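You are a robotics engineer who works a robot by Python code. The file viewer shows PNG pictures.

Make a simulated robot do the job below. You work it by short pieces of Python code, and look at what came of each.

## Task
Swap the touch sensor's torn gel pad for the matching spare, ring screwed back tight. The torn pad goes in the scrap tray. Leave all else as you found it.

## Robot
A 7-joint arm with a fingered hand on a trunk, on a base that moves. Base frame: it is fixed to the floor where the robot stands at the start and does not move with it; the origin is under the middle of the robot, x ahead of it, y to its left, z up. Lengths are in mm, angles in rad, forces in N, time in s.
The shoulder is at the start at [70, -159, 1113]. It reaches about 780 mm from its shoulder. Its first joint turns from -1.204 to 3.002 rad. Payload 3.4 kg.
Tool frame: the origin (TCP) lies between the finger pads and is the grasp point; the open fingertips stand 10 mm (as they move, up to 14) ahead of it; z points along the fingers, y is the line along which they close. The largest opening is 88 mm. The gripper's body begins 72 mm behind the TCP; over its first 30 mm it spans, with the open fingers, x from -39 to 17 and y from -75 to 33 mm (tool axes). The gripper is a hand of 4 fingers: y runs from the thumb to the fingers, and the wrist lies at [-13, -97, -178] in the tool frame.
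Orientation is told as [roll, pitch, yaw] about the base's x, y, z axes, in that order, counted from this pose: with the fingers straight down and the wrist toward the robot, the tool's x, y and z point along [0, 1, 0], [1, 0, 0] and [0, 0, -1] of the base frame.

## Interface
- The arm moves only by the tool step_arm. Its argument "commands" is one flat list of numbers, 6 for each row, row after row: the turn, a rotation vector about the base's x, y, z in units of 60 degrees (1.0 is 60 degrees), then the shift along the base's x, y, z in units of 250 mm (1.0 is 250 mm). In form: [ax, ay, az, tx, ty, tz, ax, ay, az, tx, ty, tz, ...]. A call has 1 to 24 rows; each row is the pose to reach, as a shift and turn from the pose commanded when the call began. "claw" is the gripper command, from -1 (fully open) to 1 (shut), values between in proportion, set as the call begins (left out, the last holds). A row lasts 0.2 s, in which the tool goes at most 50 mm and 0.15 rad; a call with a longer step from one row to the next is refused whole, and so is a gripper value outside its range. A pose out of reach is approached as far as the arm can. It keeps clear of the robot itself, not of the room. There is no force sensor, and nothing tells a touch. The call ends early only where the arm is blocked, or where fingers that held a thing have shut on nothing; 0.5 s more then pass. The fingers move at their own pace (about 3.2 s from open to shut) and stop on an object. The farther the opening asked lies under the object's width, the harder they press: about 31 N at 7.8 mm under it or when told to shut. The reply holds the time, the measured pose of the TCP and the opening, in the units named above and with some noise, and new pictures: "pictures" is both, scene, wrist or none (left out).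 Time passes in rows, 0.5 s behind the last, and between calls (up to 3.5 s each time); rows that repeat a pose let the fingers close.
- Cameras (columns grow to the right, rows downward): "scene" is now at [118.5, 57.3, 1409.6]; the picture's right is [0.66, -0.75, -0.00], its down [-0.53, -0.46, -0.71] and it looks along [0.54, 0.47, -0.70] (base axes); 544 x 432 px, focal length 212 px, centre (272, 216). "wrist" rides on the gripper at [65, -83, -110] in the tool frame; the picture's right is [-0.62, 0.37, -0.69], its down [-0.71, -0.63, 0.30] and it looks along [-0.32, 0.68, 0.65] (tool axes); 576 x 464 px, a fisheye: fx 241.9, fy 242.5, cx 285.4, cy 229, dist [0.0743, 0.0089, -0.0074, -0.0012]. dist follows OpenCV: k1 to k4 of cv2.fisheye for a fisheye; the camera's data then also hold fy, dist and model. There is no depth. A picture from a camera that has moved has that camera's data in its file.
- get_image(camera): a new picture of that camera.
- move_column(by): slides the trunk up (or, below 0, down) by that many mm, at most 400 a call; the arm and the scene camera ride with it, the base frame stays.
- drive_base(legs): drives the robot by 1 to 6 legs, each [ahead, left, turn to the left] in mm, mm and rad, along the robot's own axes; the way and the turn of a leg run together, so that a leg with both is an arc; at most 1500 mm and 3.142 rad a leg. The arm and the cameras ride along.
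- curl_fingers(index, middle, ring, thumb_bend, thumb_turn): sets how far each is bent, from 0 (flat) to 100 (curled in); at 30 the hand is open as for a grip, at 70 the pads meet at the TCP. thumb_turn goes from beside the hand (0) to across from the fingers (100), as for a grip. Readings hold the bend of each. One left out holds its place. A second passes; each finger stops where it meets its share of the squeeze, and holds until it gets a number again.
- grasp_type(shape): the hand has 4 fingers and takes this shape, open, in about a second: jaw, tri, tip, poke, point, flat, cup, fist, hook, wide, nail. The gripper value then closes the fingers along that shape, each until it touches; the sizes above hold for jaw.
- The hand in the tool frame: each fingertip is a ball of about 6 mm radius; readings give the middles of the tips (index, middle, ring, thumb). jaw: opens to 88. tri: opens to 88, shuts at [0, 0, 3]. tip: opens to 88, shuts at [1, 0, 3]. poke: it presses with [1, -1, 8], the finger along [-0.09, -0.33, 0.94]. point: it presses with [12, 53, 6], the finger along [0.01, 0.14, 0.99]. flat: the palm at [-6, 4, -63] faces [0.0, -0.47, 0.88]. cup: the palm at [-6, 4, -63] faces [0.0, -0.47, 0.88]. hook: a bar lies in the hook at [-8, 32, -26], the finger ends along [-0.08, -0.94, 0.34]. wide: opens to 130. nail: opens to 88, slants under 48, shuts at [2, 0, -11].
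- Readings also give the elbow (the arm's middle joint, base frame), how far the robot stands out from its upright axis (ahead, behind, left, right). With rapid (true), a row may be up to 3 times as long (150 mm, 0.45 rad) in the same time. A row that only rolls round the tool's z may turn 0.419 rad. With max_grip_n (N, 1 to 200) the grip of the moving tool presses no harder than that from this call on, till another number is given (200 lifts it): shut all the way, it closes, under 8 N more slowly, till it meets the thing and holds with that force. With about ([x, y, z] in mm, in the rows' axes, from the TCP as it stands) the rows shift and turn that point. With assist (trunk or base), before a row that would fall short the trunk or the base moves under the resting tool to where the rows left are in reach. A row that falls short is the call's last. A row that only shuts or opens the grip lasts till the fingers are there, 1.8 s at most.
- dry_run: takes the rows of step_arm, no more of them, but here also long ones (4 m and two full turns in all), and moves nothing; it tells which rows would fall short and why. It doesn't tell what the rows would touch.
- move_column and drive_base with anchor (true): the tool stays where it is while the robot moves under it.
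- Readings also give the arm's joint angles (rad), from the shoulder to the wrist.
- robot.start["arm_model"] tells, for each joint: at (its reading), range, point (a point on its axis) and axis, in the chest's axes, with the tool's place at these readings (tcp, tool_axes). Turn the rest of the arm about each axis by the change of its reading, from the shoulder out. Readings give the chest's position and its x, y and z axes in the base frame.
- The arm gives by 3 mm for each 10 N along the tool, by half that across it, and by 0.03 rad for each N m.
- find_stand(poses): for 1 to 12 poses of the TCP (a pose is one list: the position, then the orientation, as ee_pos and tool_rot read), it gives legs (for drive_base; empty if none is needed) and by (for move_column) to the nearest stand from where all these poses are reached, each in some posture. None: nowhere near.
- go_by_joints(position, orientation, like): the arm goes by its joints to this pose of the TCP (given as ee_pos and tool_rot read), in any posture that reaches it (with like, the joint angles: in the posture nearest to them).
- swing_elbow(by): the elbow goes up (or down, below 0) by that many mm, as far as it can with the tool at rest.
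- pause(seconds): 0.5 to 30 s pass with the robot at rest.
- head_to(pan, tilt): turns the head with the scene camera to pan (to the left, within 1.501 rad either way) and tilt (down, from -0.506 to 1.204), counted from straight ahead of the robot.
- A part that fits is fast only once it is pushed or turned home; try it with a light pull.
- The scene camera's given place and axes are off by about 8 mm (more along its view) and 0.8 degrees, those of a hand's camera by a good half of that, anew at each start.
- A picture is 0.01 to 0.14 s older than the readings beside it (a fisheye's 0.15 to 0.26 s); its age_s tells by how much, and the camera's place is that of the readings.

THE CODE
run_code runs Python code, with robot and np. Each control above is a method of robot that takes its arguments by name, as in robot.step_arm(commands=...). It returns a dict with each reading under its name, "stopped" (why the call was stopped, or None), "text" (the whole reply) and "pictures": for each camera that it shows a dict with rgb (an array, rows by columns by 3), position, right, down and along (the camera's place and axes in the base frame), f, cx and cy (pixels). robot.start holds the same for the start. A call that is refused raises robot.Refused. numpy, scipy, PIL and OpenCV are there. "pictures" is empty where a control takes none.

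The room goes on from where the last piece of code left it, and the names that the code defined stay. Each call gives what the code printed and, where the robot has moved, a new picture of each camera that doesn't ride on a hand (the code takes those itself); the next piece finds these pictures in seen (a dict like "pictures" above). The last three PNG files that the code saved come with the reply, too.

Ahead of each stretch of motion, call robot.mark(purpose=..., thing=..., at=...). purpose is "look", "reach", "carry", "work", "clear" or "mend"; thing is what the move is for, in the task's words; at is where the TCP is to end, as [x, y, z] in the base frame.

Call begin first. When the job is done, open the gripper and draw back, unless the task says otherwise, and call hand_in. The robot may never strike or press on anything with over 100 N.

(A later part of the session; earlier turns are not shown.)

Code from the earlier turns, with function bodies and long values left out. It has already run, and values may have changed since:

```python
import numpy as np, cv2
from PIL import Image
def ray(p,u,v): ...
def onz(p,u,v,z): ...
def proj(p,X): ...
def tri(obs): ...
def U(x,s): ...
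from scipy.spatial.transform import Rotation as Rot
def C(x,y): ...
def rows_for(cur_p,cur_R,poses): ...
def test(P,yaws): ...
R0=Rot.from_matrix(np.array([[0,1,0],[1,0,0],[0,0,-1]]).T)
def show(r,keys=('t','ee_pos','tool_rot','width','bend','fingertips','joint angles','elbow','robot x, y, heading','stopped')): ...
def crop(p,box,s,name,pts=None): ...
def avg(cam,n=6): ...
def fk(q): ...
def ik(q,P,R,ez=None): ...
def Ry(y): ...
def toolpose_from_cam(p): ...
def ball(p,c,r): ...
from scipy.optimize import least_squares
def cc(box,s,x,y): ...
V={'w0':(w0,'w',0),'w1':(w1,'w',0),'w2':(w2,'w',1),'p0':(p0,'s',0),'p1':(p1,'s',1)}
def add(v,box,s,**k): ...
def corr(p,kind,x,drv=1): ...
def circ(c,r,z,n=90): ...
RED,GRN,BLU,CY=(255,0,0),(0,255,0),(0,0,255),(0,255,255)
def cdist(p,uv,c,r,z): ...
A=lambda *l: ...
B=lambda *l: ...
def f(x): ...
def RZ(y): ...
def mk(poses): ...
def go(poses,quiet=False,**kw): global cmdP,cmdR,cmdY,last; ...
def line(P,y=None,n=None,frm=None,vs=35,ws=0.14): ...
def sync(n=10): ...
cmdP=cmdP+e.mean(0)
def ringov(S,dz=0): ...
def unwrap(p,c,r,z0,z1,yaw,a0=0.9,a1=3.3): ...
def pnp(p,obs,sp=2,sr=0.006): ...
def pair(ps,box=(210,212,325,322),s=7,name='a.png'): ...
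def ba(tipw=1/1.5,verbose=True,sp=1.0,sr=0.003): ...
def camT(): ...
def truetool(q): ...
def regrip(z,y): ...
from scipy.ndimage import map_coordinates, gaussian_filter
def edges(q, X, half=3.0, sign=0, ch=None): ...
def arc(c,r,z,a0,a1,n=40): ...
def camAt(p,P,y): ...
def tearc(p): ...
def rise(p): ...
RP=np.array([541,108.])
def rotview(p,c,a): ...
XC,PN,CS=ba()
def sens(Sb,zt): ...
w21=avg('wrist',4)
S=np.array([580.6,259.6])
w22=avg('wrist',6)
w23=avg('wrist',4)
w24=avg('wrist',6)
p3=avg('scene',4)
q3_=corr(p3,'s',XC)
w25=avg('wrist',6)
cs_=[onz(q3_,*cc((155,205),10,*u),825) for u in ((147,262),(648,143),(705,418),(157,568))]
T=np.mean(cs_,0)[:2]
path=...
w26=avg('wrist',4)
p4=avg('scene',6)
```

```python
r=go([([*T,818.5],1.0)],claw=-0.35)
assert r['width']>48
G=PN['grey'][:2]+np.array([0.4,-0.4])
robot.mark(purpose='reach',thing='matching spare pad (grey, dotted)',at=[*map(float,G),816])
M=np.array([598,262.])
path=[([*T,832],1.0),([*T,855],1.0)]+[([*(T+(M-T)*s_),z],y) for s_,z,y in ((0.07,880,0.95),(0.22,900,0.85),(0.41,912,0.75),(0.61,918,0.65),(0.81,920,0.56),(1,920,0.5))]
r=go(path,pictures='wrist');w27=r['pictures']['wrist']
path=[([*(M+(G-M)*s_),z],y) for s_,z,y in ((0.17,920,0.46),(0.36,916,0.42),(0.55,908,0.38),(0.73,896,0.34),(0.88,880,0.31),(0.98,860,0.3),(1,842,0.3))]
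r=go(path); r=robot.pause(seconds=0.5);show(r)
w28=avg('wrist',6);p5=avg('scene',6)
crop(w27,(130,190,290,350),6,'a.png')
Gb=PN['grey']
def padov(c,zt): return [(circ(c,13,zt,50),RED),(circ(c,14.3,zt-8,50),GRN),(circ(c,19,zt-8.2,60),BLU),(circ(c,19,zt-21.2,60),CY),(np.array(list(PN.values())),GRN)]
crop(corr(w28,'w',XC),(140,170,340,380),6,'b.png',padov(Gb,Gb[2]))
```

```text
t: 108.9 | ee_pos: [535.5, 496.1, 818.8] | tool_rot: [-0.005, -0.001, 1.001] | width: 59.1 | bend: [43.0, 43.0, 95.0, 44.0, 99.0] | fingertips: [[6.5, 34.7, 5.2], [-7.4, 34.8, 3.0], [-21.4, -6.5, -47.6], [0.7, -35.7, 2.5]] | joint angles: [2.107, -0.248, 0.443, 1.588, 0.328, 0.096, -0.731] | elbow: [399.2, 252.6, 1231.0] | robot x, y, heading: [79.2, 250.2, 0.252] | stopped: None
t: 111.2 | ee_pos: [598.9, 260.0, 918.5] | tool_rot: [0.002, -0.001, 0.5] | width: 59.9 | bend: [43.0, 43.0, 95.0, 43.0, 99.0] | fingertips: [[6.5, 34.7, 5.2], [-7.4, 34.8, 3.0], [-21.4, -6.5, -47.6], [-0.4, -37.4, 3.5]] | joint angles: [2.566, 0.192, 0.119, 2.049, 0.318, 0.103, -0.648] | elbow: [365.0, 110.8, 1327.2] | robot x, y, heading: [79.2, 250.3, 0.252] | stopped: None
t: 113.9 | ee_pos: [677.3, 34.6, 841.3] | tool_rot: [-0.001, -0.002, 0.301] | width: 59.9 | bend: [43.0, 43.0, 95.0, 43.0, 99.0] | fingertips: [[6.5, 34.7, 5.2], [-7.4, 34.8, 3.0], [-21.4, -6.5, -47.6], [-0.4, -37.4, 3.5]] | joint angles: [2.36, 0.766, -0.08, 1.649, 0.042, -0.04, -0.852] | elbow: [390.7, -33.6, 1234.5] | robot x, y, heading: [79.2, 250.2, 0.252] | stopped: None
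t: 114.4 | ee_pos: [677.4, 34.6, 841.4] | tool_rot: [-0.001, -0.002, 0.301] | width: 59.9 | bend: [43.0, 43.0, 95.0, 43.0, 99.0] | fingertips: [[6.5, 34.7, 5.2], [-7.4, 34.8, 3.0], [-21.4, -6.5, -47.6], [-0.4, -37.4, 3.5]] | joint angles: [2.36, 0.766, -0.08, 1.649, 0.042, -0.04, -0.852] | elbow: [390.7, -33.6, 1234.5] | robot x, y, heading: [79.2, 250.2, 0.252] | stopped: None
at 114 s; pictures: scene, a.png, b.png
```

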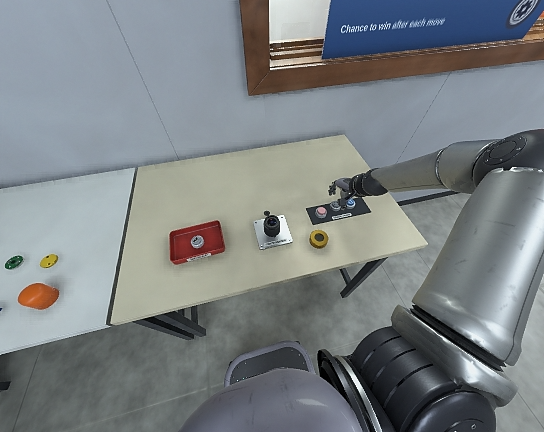

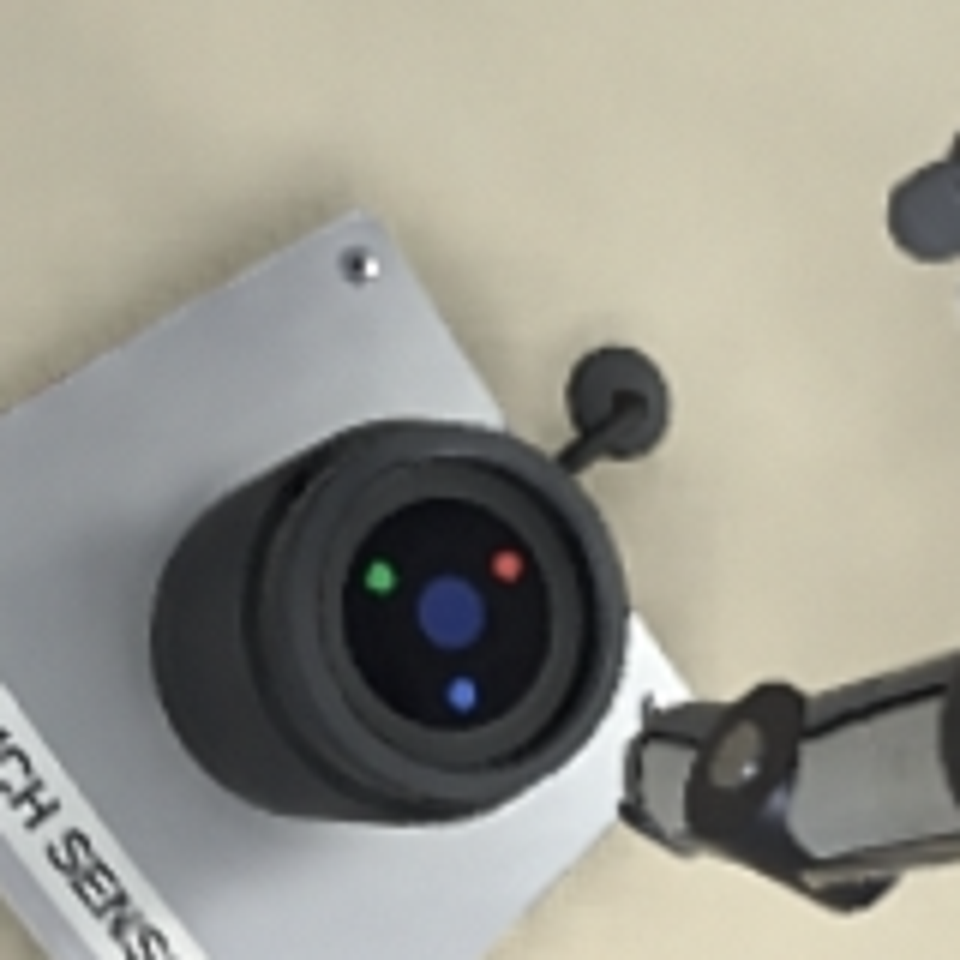

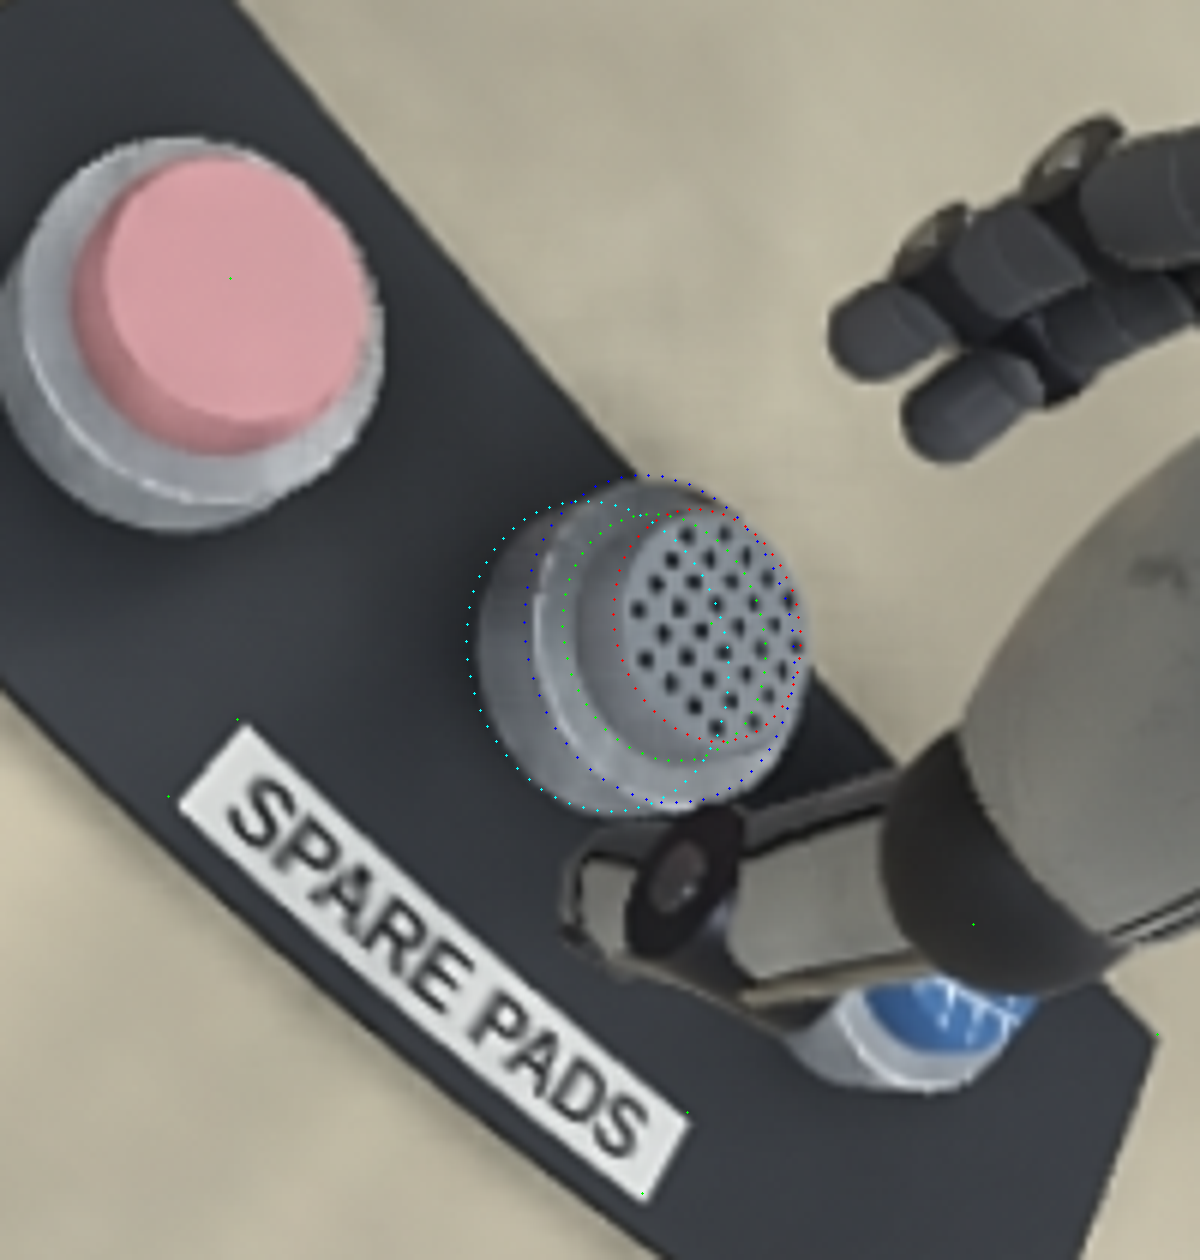

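```python
V['w28']=(w28,'w',1)
add('w28',(140,170),6,grey=(719.5,628),pink=(236,288),lTL=(246,723),lBL=(177,803),lTR=(692,1124),lBR=(646,1202),mBR=(1160,1041))
V['w23']=(w23,'w',1)
add('w23',(195,200),6,sBL=(131,61),grom=(410,167),torn=(522,394))
XC,PN,CS=ba(verbose=False);print(XC[:6],PN['grey'],PN['torn'],PN['lBL'])
for v,n,c in(('w22','torn',[*S,888]),('w23','torn',[*S,869]),('w28','grey',cmdP),('w20','torn',[*RP,826])):
    t,Rt=truetool(CS[v]);print(v,t,t-c,(Rot.from_matrix(Rt)*R0.inv()).as_euler('xyz'),Rt.T@(PN[n]-t))
```

```text
[ 1.952  2.794  2.357 -0.007 -0.007  0.003] [677.463  33.107 822.641] [580.26  259.885 873.83 ] [623.549  49.196 801.138]
w22 [580.138 260.506 887.087] [-0.462  0.906 -0.913] [0.006 0.    0.3  ] [-0.705 -0.066 13.254]
w23 [580.569 259.683 867.762] [-0.031  0.083 -1.238] [ 0.006 -0.     0.3  ] [ 0.322 -0.235 -6.066]
w28 [677.825  34.711 839.666] [ 0.35   1.713 -2.334] [ 0.002 -0.002  0.303] [-1.454 -0.86  17.019]
w20 [540.479 108.314 823.758] [-0.521  0.314 -2.242] [ 0.004 -0.001  1.097] [ 34.012 153.073 -49.804]
at 114 s; pictures: none, as the robot has not moved
```

```python
G=np.array([677.2,31.8])
r=go([([*G,z],0.3) for z in (832,823,817.8)])
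w29=avg('wrist',4)
r=go([([*G,817.8],0.3)],claw=1,max_grip_n=10)
w30=avg('wrist',6)
pair([w24,w29,w30],box=(215,205,325,345),s=5,name='b.png')
```

```text
t: 115.4 | ee_pos: [677.2, 32.1, 818.0] | tool_rot: [-0.001, -0.002, 0.301] | width: 59.9 | bend: [43.0, 43.0, 95.0, 43.0, 99.0] | fingertips: [[6.5, 34.7, 5.2], [-7.4, 34.8, 3.0], [-21.4, -6.5, -47.6], [-0.4, -37.4, 3.5]] | joint angles: [2.279, 0.81, -0.026, 1.62, 0.021, -0.01, -0.869] | elbow: [396.2, -42.0, 1213.6] | robot x, y, heading: [79.2, 250.3, 0.252] | stopped: None
t: 117.7 | ee_pos: [677.2, 32.3, 818.1] | tool_rot: [-0.001, -0.002, 0.301] | width: 30.1 | bend: [57.0, 58.0, 99.0, 55.0, 100.0] | fingertips: [[6.4, 19.8, 4.2], [-8.2, 18.2, 3.5], [-21.3, -5.8, -51.8], [-0.5, -24.0, 2.3]] | joint angles: [2.279, 0.81, -0.026, 1.62, 0.021, -0.01, -0.869] | elbow: [396.2, -42.0, 1213.6] | robot x, y, heading: [79.2, 250.3, 0.252] | stopped: None
at 118 s; pictures: scene, b.png
```

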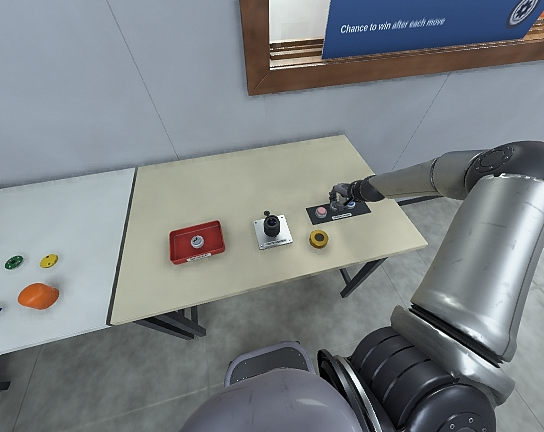

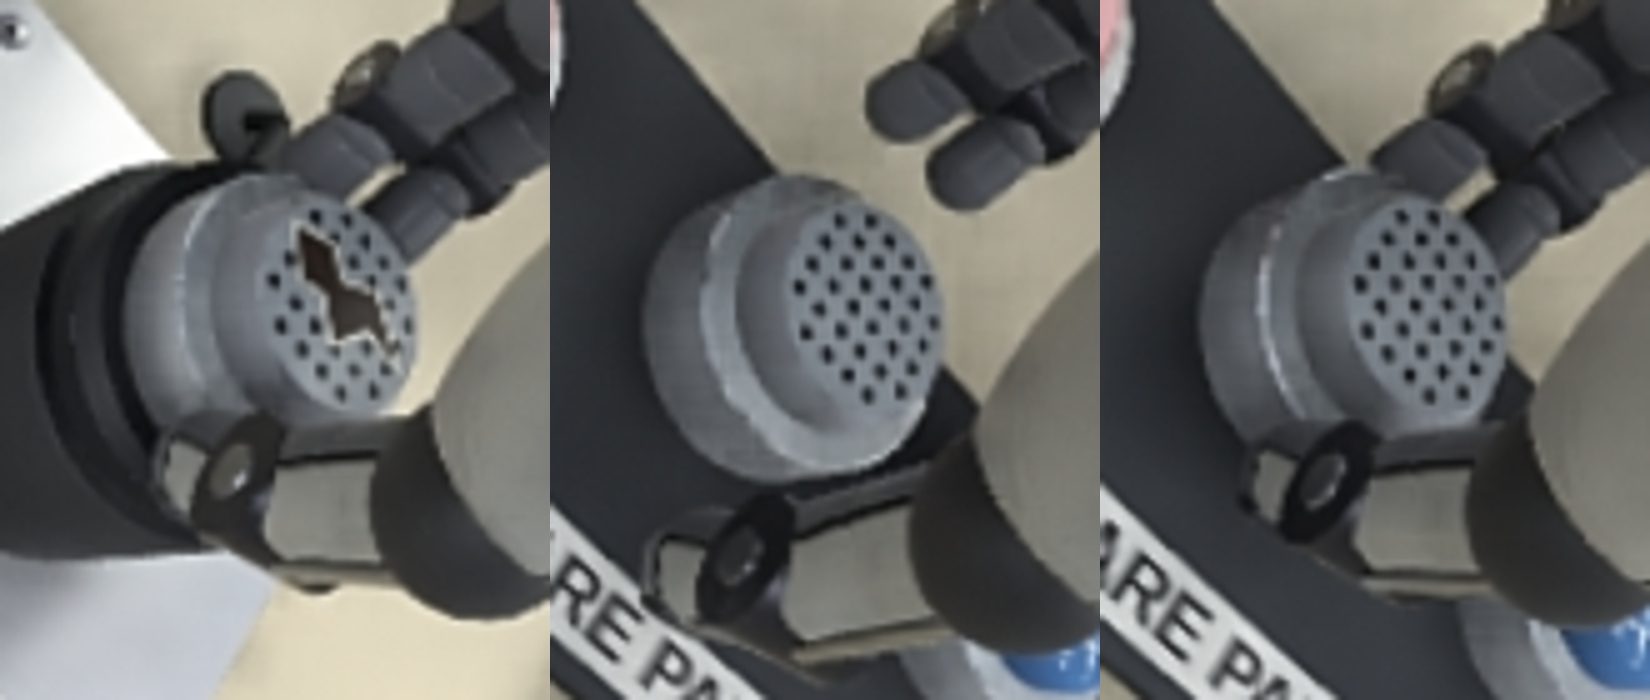

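```python
robot.mark(purpose='carry',thing='matching spare pad (grey, dotted)',at=[*map(float,S),869])
H=S+np.array([1.3,0.2])
path=[([*G,824],0.3),([*G,838],0.3),([*G,858],0.3)]+[([*(G+(H-G)*s_),z],0.3) for s_,z in ((0.06,880),(0.2,896),(0.38,904),(0.56,906),(0.74,905),(0.89,902),(0.97,897),(1,890),(1,882))]
r=go(path); r=robot.pause(seconds=0.5);show(r)
w31=avg('wrist',10)
Sb=PN['torn'][:2];zt=PN['torn'][2]
crop(corr(w31,'w',XC),(150,190,330,385),6,'a.png',[(circ(Sb,23.5,zt-16.5),RED),(circ(Sb,26,zt-27),BLU),(circ(Sb,26,zt-68),RED),(np.array(list(PN.values())),GRN)])
pair([w30,w31],box=(215,215,315,325),s=8,name='b.png')
```

```text
t: 120.6 | ee_pos: [583.1, 259.1, 882.4] | tool_rot: [-0.001, -0.002, 0.301] | width: 29.8 | bend: [57.0, 58.0, 100.0, 55.0, 100.0] | fingertips: [[6.0, 19.8, 3.2], [-8.2, 18.2, 3.5], [-21.2, -3.4, -55.1], [-0.5, -24.0, 2.3]] | joint angles: [2.492, 0.093, 0.136, 2.124, 0.45, 0.304, -0.522] | elbow: [373.5, 141.7, 1320.8] | robot x, y, heading: [79.2, 250.2, 0.252] | stopped: None
t: 121.1 | ee_pos: [582.9, 259.0, 882.4] | tool_rot: [-0.001, -0.002, 0.301] | width: 29.8 | bend: [57.0, 58.0, 100.0, 55.0, 100.0] | fingertips: [[6.0, 19.8, 3.2], [-8.2, 18.2, 3.5], [-21.2, -3.4, -55.1], [-0.5, -24.0, 2.3]] | joint angles: [2.492, 0.094, 0.136, 2.124, 0.449, 0.304, -0.524] | elbow: [377.9, 140.2, 1318.2] | robot x, y, heading: [79.2, 250.3, 0.252] | stopped: None
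at 121 s; pictures: scene, a.png, b.png
```

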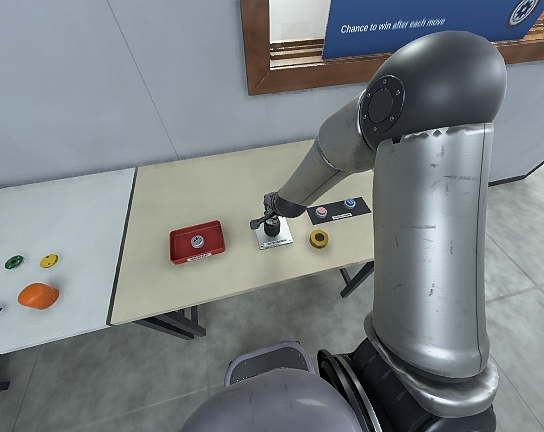

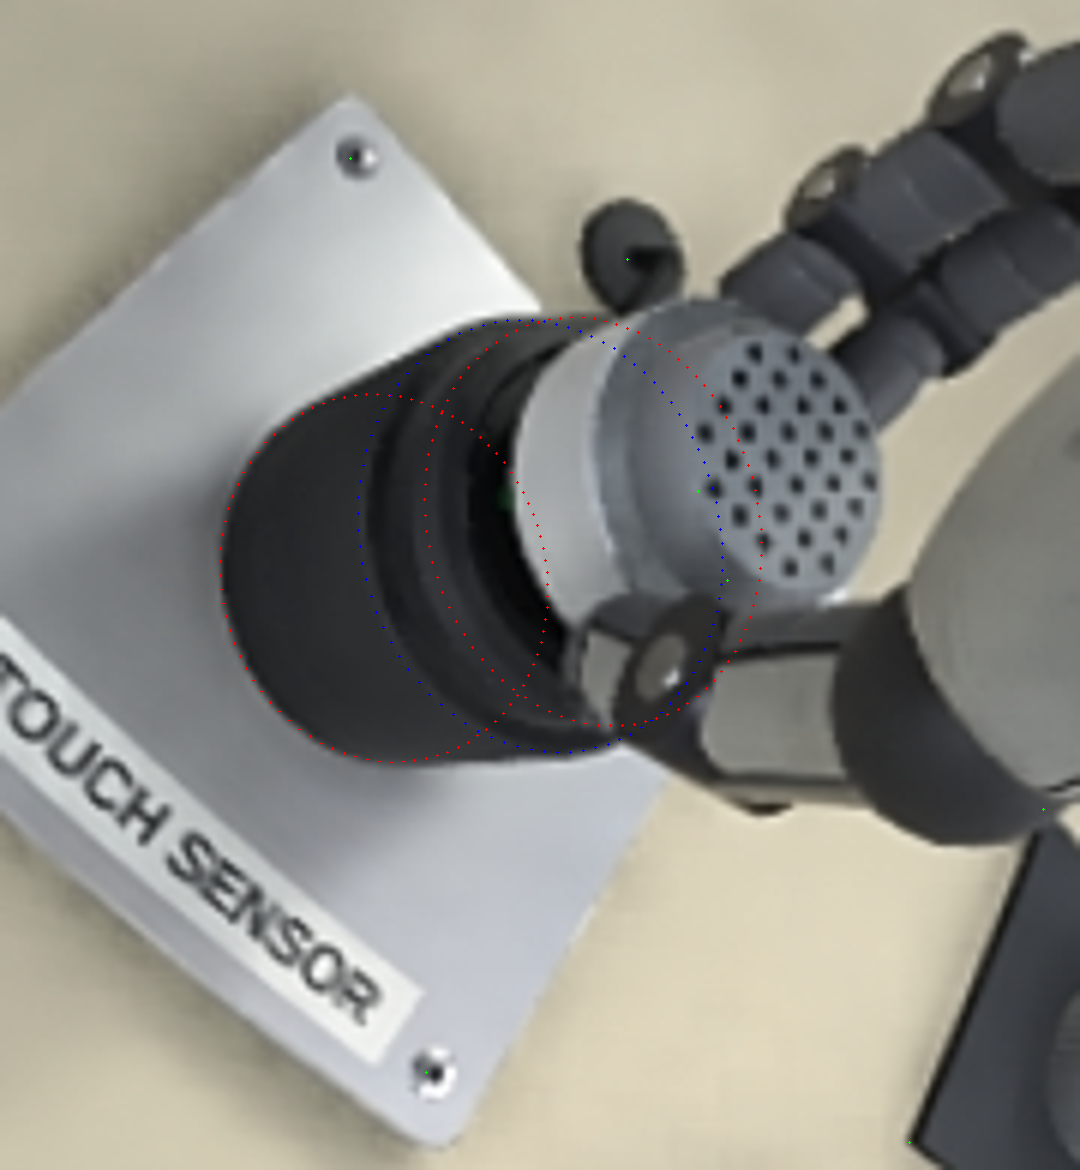

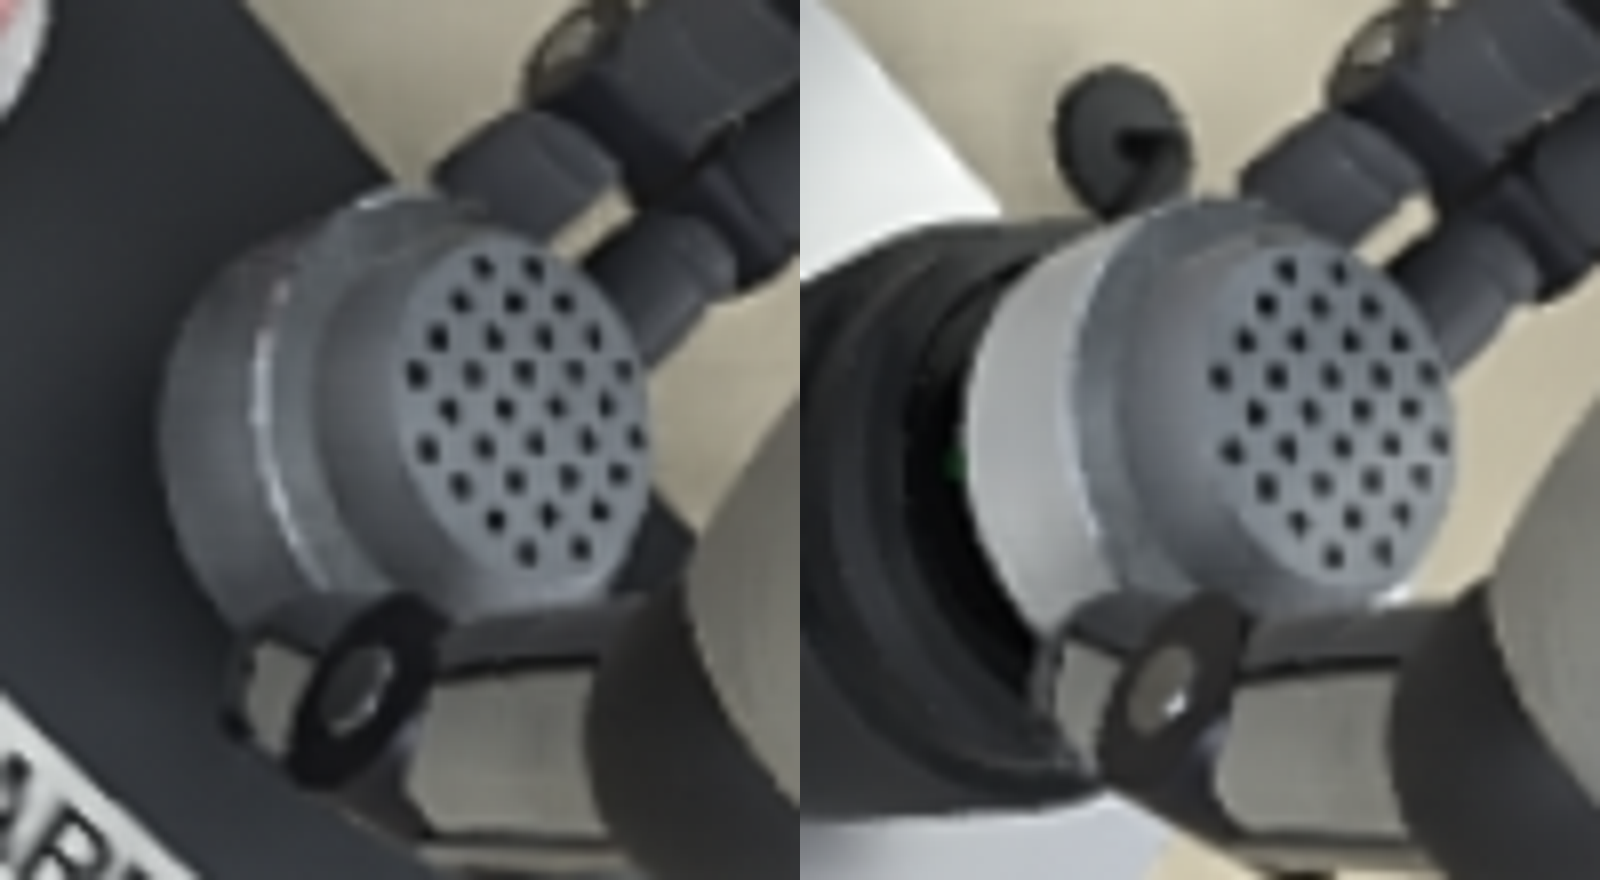

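```python
V['w31']=(w31,'w',1)
add('w31',(150,190),6,sBL=(356,157),sFR=(434,1072),grom=(630,256),mFL=(910,1141))
XC,PN,CS=ba(verbose=False)
IJ=np.array([(i,j) for i in np.arange(6)-2.5 for j in np.arange(6)-2.5 if not(abs(i)==2.5 and abs(j)==2.5)])
def dots(p,c,R=24):
    g=p['rgb'].astype(float).mean(2);x0,y0=int(c[0]-R-4),int(c[1]-R-4)
    g=cv2.resize(g[y0:y0+2*R+8,x0:x0+2*R+8],None,fx=10,fy=10,interpolation=cv2.INTER_CUBIC)
    d=gaussian_filter(g,16)-gaussian_filter(g,8)
    from scipy.ndimage import maximum_filter
    ys,xs=np.where((d==maximum_filter(d,25))&(d>12))
    return np.array([cc((x0,y0),10,x,y) for x,y in zip(xs,ys)])
def padfit(p,x,fix,sp,use_edge=True,rf=19.0,hf=21.2):
    q=camAt(p,[0,0,0],0);x=np.r_[x,sp].astype(float);D=dots(p,proj(q,x[:3])[0]);free=[i for i in range(7) if i not in fix]
    def Rm(x):return (Rot.from_rotvec([x[3],x[4],0])*RZ(x[5])).as_matrix()
    def dp(x):return proj(q,x[:3]+np.c_[IJ*x[6],np.zeros(32)]@Rm(x).T)
    def ep(x,n=30,m=0):return x[:3]+arc([0,0],rf,-hf,1.35-m,2.65+m,n)@Rm(x).T
    for it in range(4):
        dd=np.linalg.norm(dp(x)[:,None]-D[None],axis=2);k=dd.argmin(1);ok=dd.min(1)<(2.2 if it<2 else 0.8)
        E,_=edges(q,ep(x),half=2.5)
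        def f(v):
            y=x.copy();y[free]=v;r=(dp(y)-D[k])[ok].ravel()
            if use_edge:
                u=proj(q,ep(y));t=np.gradient(u,axis=0);t/=np.linalg.norm(t,axis=1)[:,None]
                r=np.r_[r,0.5*((u-E)*np.c_[-t[:,1],t[:,0]]).sum(1)]
            return r
        s=least_squares(f,x[free],x_scale='jac');x[free]=s.x
    sd=np.sqrt(np.diag(np.linalg.pinv(s.jac.T@s.jac)))*np.std(s.fun)
    rr=np.mean([cdist(q,e,(x[:3]+Rm(x)@[0,0,-hf])[:2],0,x[2]-hf) for e in E])
    print(ok.sum(),'rms',np.std(s.fun).round(2),x,'sd',sd,'bottom',x[:3]+Rm(x)@[0,0,-hf],'r',rr.round(2))
    return x
def init(p,uv,z): return np.r_[onz(camAt(p,[0,0,0],0),*uv,z),0,0,-0.05]
x28=padfit(w28,init(w28,cc((140,170),6,719.5,628),-17.0),[2,3,4],3.9,False)
x28=padfit(w28,x28[:6],[6],x28[6],False)
sp=x28[6]
x29=padfit(w29,init(w29,cc((215,205),5,320,307),6.5),[3,4,6],sp,False)
x22=padfit(w22,init(w22,cc((150,190),6,679,494),-13.2),[3,4,6],sp,False)
x23=padfit(w23,init(w23,cc((195,200),6,522,394),6.1),[3,4,6],sp,False)
x31=padfit(w31,init(w31,cc((150,190),6,793,458),6.5),[6],sp,False)
x31=padfit(w31,x31[:6],[6],sp,True)
t,Rt=truetool(CS['w31']);print(t,t-cmdP,(Rot.from_matrix(Rt)*R0.inv()).as_euler('xyz'),PN['torn'])
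```

```text
32 rms 0.09 [ -0.679  -1.548 -17.      0.      0.     -0.009   3.777] sd [0.012 0.011 0.001 0.005] bottom [ -0.679  -1.548 -38.2  ] r 18.91
32 rms 0.08 [ -0.751  -1.494 -16.891   0.005  -0.     -0.007   3.777] sd [0.136 0.104 0.208 0.003 0.003 0.002] bottom [ -0.748  -1.392 -38.091] r 18.79
32 rms 0.08 [ 0.222  0.271  2.904  0.     0.    -0.009  3.777] sd [0.099 0.073 0.126 0.001] bottom [  0.222   0.271 -18.296] r 18.85
26 rms 0.19 [ -0.772  -0.211 -12.163   0.      0.     -0.058   3.777] sd [0.246 0.187 0.365 0.003] bottom [ -0.772  -0.211 -33.363] r 17.44
26 rms 0.19 [-0.454  0.425  6.16   0.     0.    -0.06   3.777] sd [0.227 0.17  0.285 0.003] bottom [ -0.454   0.425 -15.04 ] r 18.2
32 rms 0.09 [-0.817  0.277  6.25  -0.002  0.003 -0.031  3.777] sd [0.125 0.093 0.157 0.003 0.003 0.002] bottom [ -0.875   0.244 -14.95 ] r 19.09
32 rms 0.09 [-0.886  0.331  6.341  0.004  0.    -0.029  3.777] sd [0.065 0.048 0.084 0.002 0.002 0.002] bottom [ -0.895   0.421 -14.859] r 18.97
[581.458 260.49  881.243] [-0.442  0.69  -0.757] [ 0.    -0.001  0.301] [580.293 259.859 873.955]
at 121 s; pictures: none, as the robot has not moved
```

```python
H=np.array([581.7,259.15])
r=go([([*H,z],0.3) for z in (878.5,875.5,873,870.5,868.5,867.5)]); r=robot.pause(seconds=0.5);show(r)
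w32=avg('wrist',10)
x32=padfit(w32,x31[:6],[6],sp,False)
pair([w23,w32],box=(160,195,315,385),s=5,name='b.png')
crop(corr(w32,'w',XC),(150,190,330,395),6,'a.png',[(np.array(list(PN.values())),GRN)])
```

```text
t: 122.4 | ee_pos: [582.9, 259.2, 870.8] | tool_rot: [0.001, -0.003, 0.301] | width: 29.5 | bend: [57.0, 59.0, 100.0, 55.0, 100.0] | fingertips: [[6.0, 19.8, 3.2], [-8.2, 18.2, 3.5], [-21.2, -3.4, -55.1], [-0.5, -24.0, 2.3]] | joint angles: [2.443, 0.11, 0.145, 2.112, 0.428, 0.344, -0.52] | elbow: [386.1, 137.9, 1307.6] | robot x, y, heading: [79.2, 250.2, 0.252] | stopped: None
t: 122.9 | ee_pos: [582.9, 259.2, 870.7] | tool_rot: [-0.001, -0.009, 0.3] | width: 29.5 | bend: [57.0, 59.0, 100.0, 55.0, 100.0] | fingertips: [[6.0, 19.8, 3.2], [-8.2, 18.2, 3.5], [-21.2, -3.4, -55.1], [-0.5, -24.0, 2.3]] | joint angles: [2.443, 0.11, 0.147, 2.112, 0.428, 0.346, -0.518] | elbow: [385.6, 140.5, 1307.5] | robot x, y, heading: [79.2, 250.2, 0.252] | stopped: None
32 rms 0.08 [-1.177  0.415  6.598 -0.008  0.001 -0.027  3.777] sd [0.11  0.082 0.138 0.002 0.002 0.001] bottom [ -1.194   0.254 -14.601] r 17.58
at 123 s; pictures: scene, b.png, a.png
```

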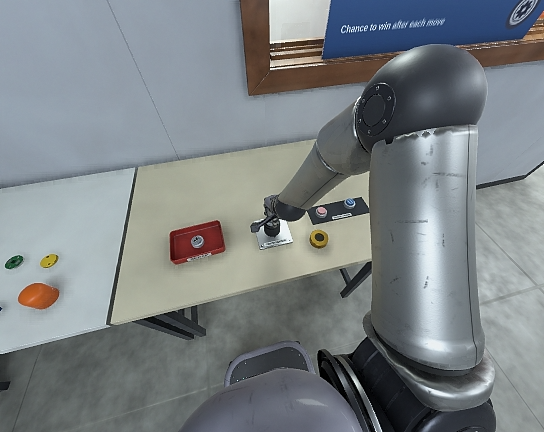

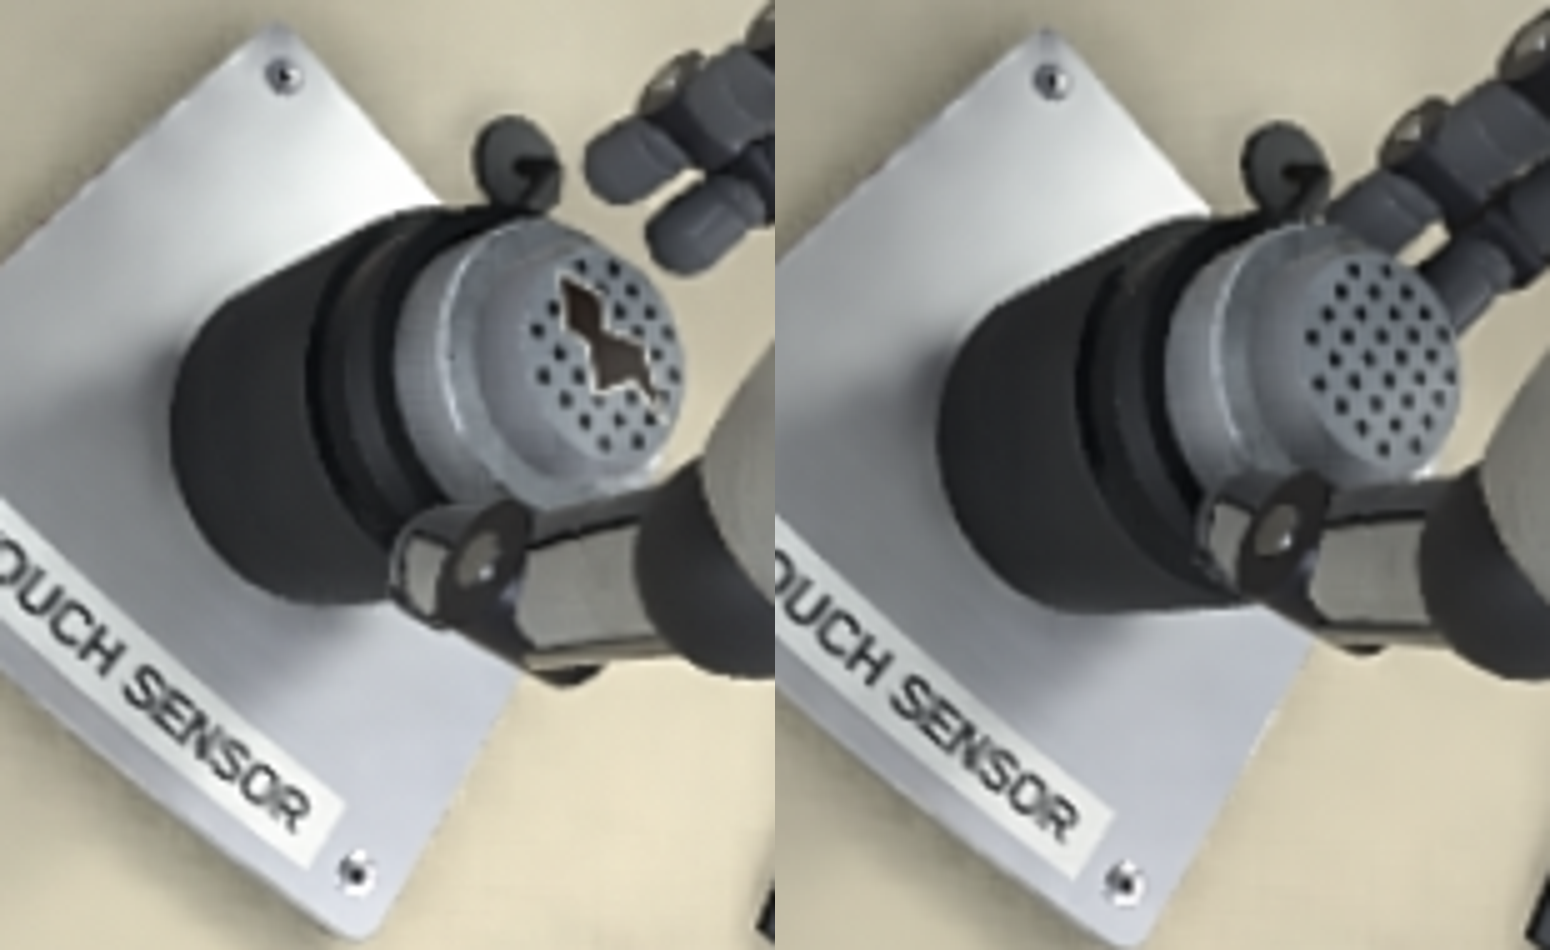

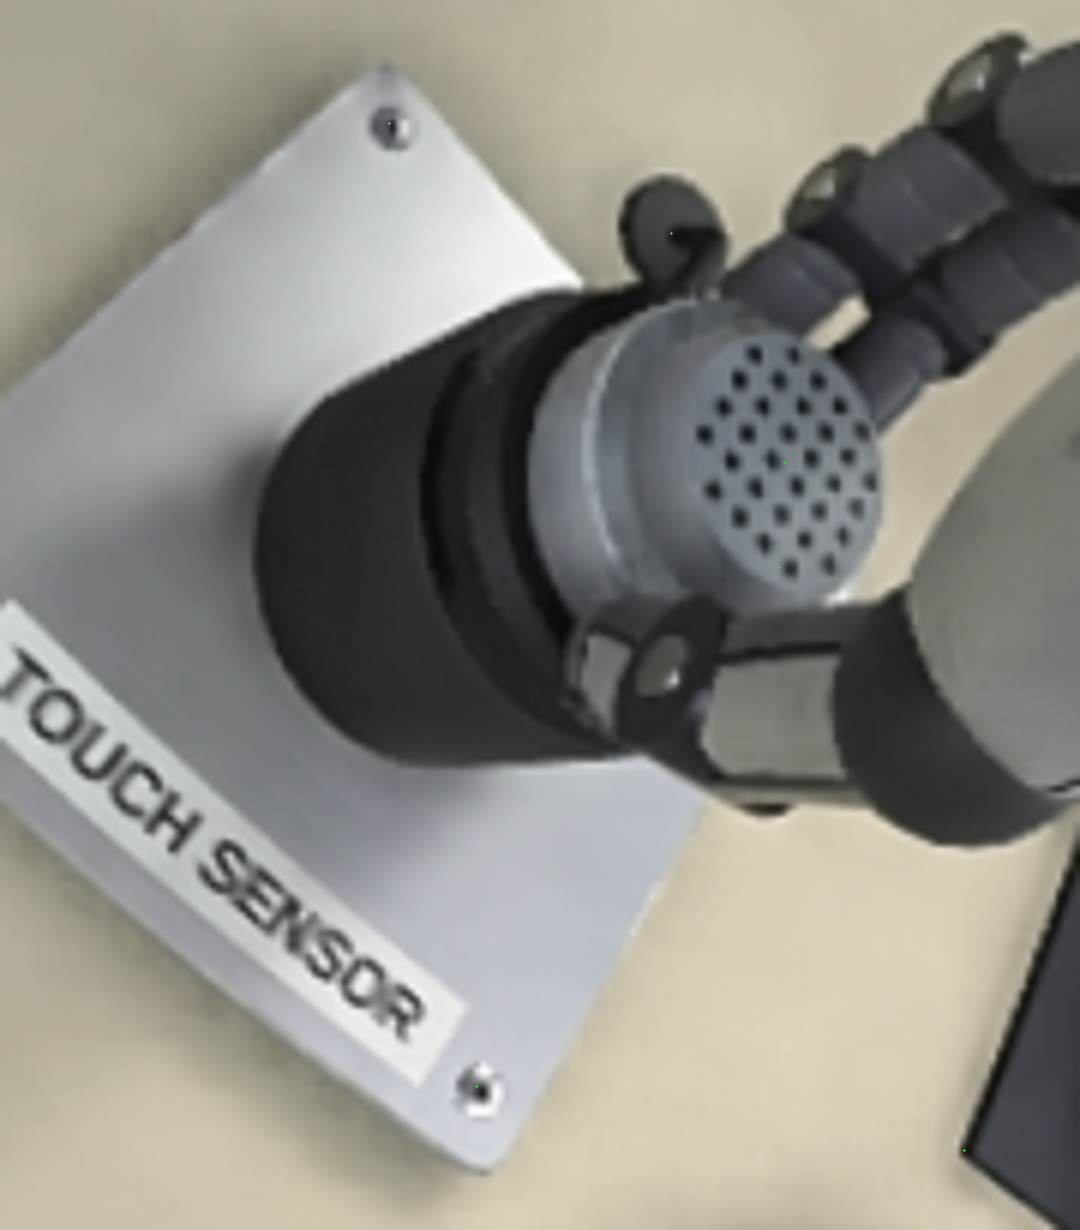

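```python
robot.mark(purpose='clear',thing='matching spare pad (grey, dotted)',at=[*map(float,H),869.5])
r=go([([*H,869.5],0.3)]*2,claw=-0.75)
w33=avg('wrist',10)
x33=padfit(w33,x31[:6]-[0,0,1,0,0,0],[6],sp,False)
pair([w23,w33],box=(160,195,315,385),s=5,name='b.png')
crop(corr(w33,'w',XC),(150,190,330,395),6,'a.png',[(np.array(list(PN.values())),GRN)])
```

```text
t: 123.9 | ee_pos: [582.4, 259.2, 869.4] | tool_rot: [-0.003, -0.002, 0.301] | width: 71.7 | bend: [40.0, 38.0, 99.0, 36.0, 99.0] | fingertips: [[6.7, 39.3, 2.8], [-8.3, 41.6, 2.4], [-21.5, -4.8, -51.5], [-1.3, -39.4, 3.1]] | joint angles: [2.443, 0.112, 0.145, 2.115, 0.426, 0.344, -0.518] | elbow: [390.0, 139.1, 1305.8] | robot x, y, heading: [79.2, 250.3, 0.254] | stopped: None
32 rms 0.09 [-0.533 -0.012  5.93  -0.011 -0.02   0.012  3.777] sd [0.136 0.101 0.17  0.003 0.003 0.002] bottom [ -0.106  -0.243 -15.265] r 18.43
at 124 s; pictures: scene, b.png, a.png
```

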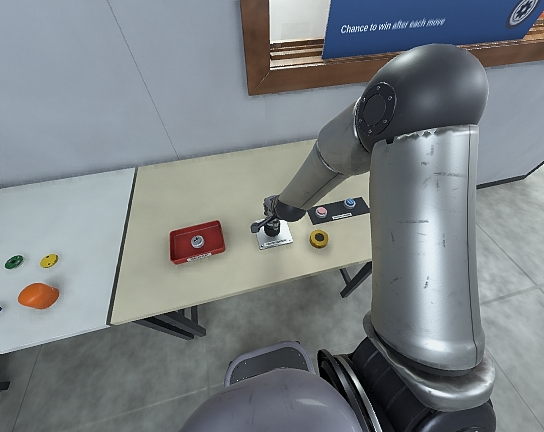

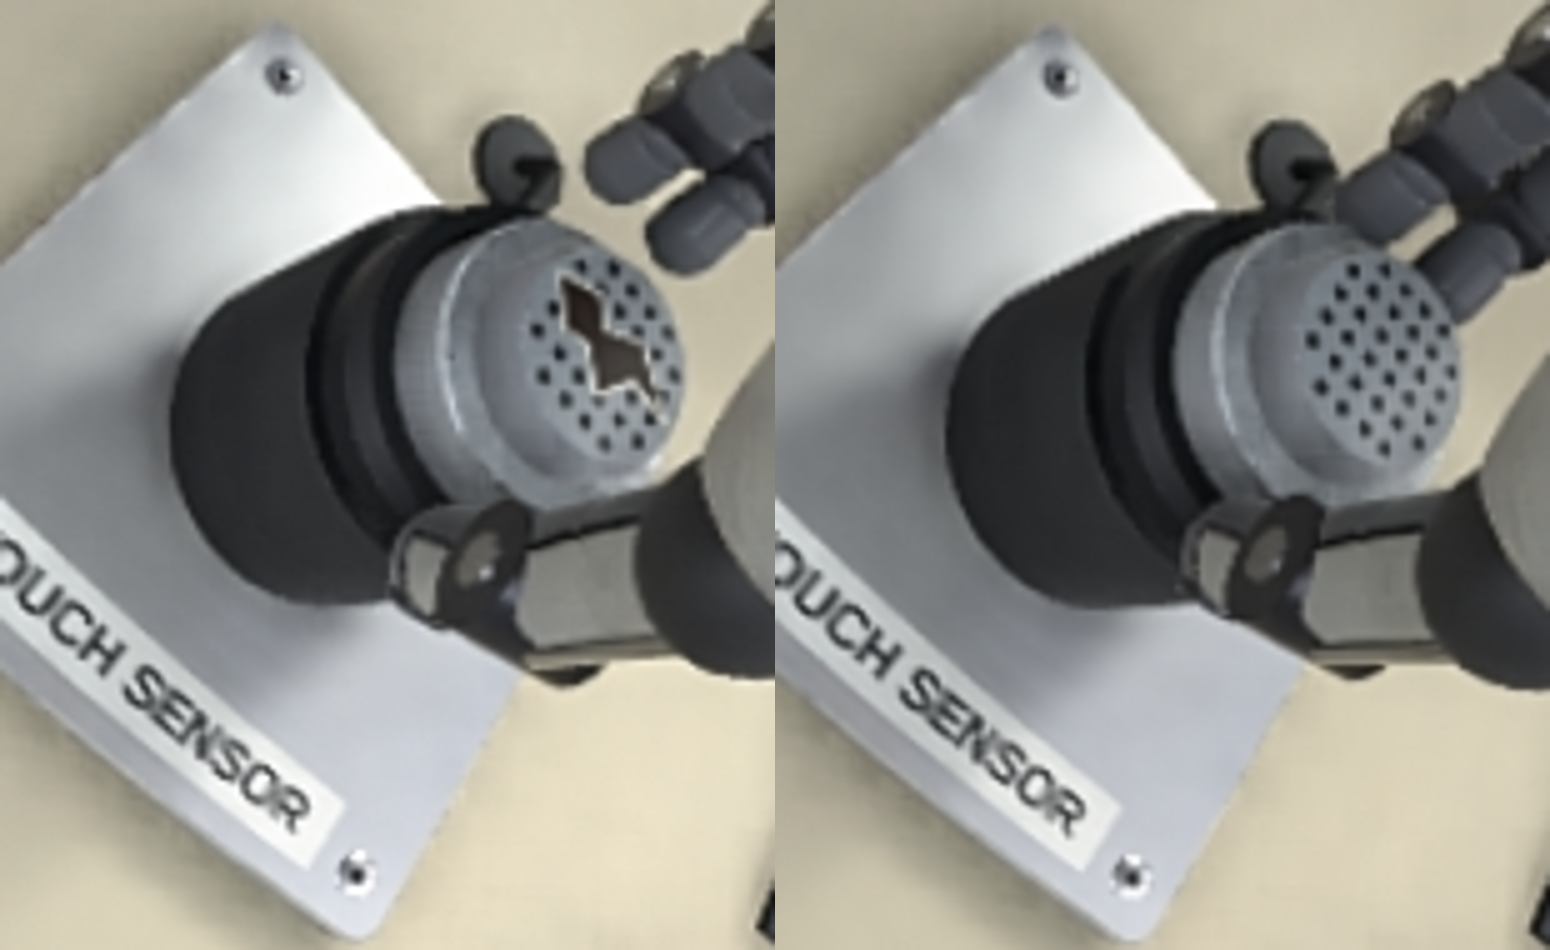

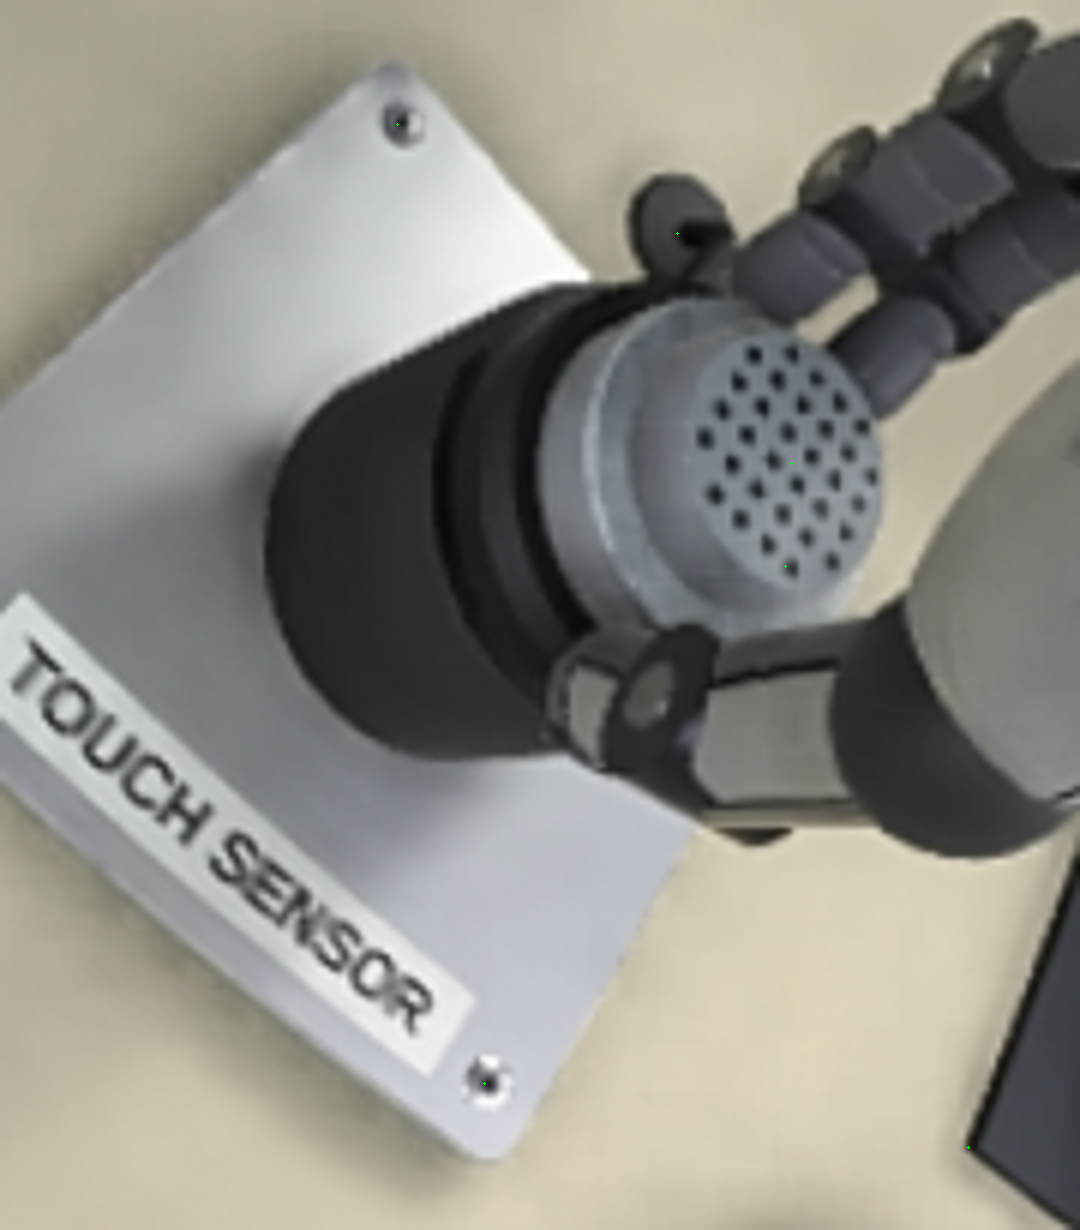

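```python
w34=avg('wrist',10)
x34=padfit(w34,x33[:6],[6],sp,False)
Sb=PN['torn'][:2]
# ring's lower edge when tight, from first views
E=[]
for v,y in(('w2',0.254),('w3',-0.3),('w4',-0.3)):
    e,_=edges(CS[v],arc(Sb,29.1,848.3,y+1.65,y+2.8),ch=[1,0,-1]);E+=[(v,u) for u in e]
s=least_squares(lambda x:[cdist(CS[v],u,Sb,x[0],x[1]) for v,u in E],[29,848],loss='soft_l1',f_scale=0.3);print(s.x,np.std(s.fun))
RR,ZB=s.x
def ringpts(c,zb,rh=15,hh=21.5): return [(circ(c,RR,zb),CY),(circ(c,RR,zb+18),BLU),(circ(c,rh,zb+hh,60),RED)]
crop(CS['w4'],(215,210,325,325),9,'a.png',ringpts(Sb,ZB))
q21=corr(w21,'w',XC);x=np.array([542,111.])
for it in range(3):
    e,_=edges(q21,arc(x,RR,799.1,1.1+1.4,1.1+2.9),ch=[1,0,-1],half=4)
    s=least_squares(lambda x:[cdist(q21,u,x,RR,799.1) for u in e],x,loss='soft_l1',f_scale=0.3);x=s.x
print(x,np.std(s.fun),truetool(q21)[0]);RC=x
crop(q21,(215,210,325,325),9,'b.png',ringpts(x,799.1))
```

```text
32 rms 0.09 [-0.482 -0.048  5.867 -0.01  -0.022  0.012  3.777] sd [0.124 0.093 0.156 0.003 0.003 0.002] bottom [ -0.024  -0.269 -15.327] r 18.38
[ 28.742 848.453] 0.09191393954795696
[542.705 111.504] 0.09933774091710401 [540.661 109.047 813.403]
at 124 s; pictures: a.png, b.png
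```

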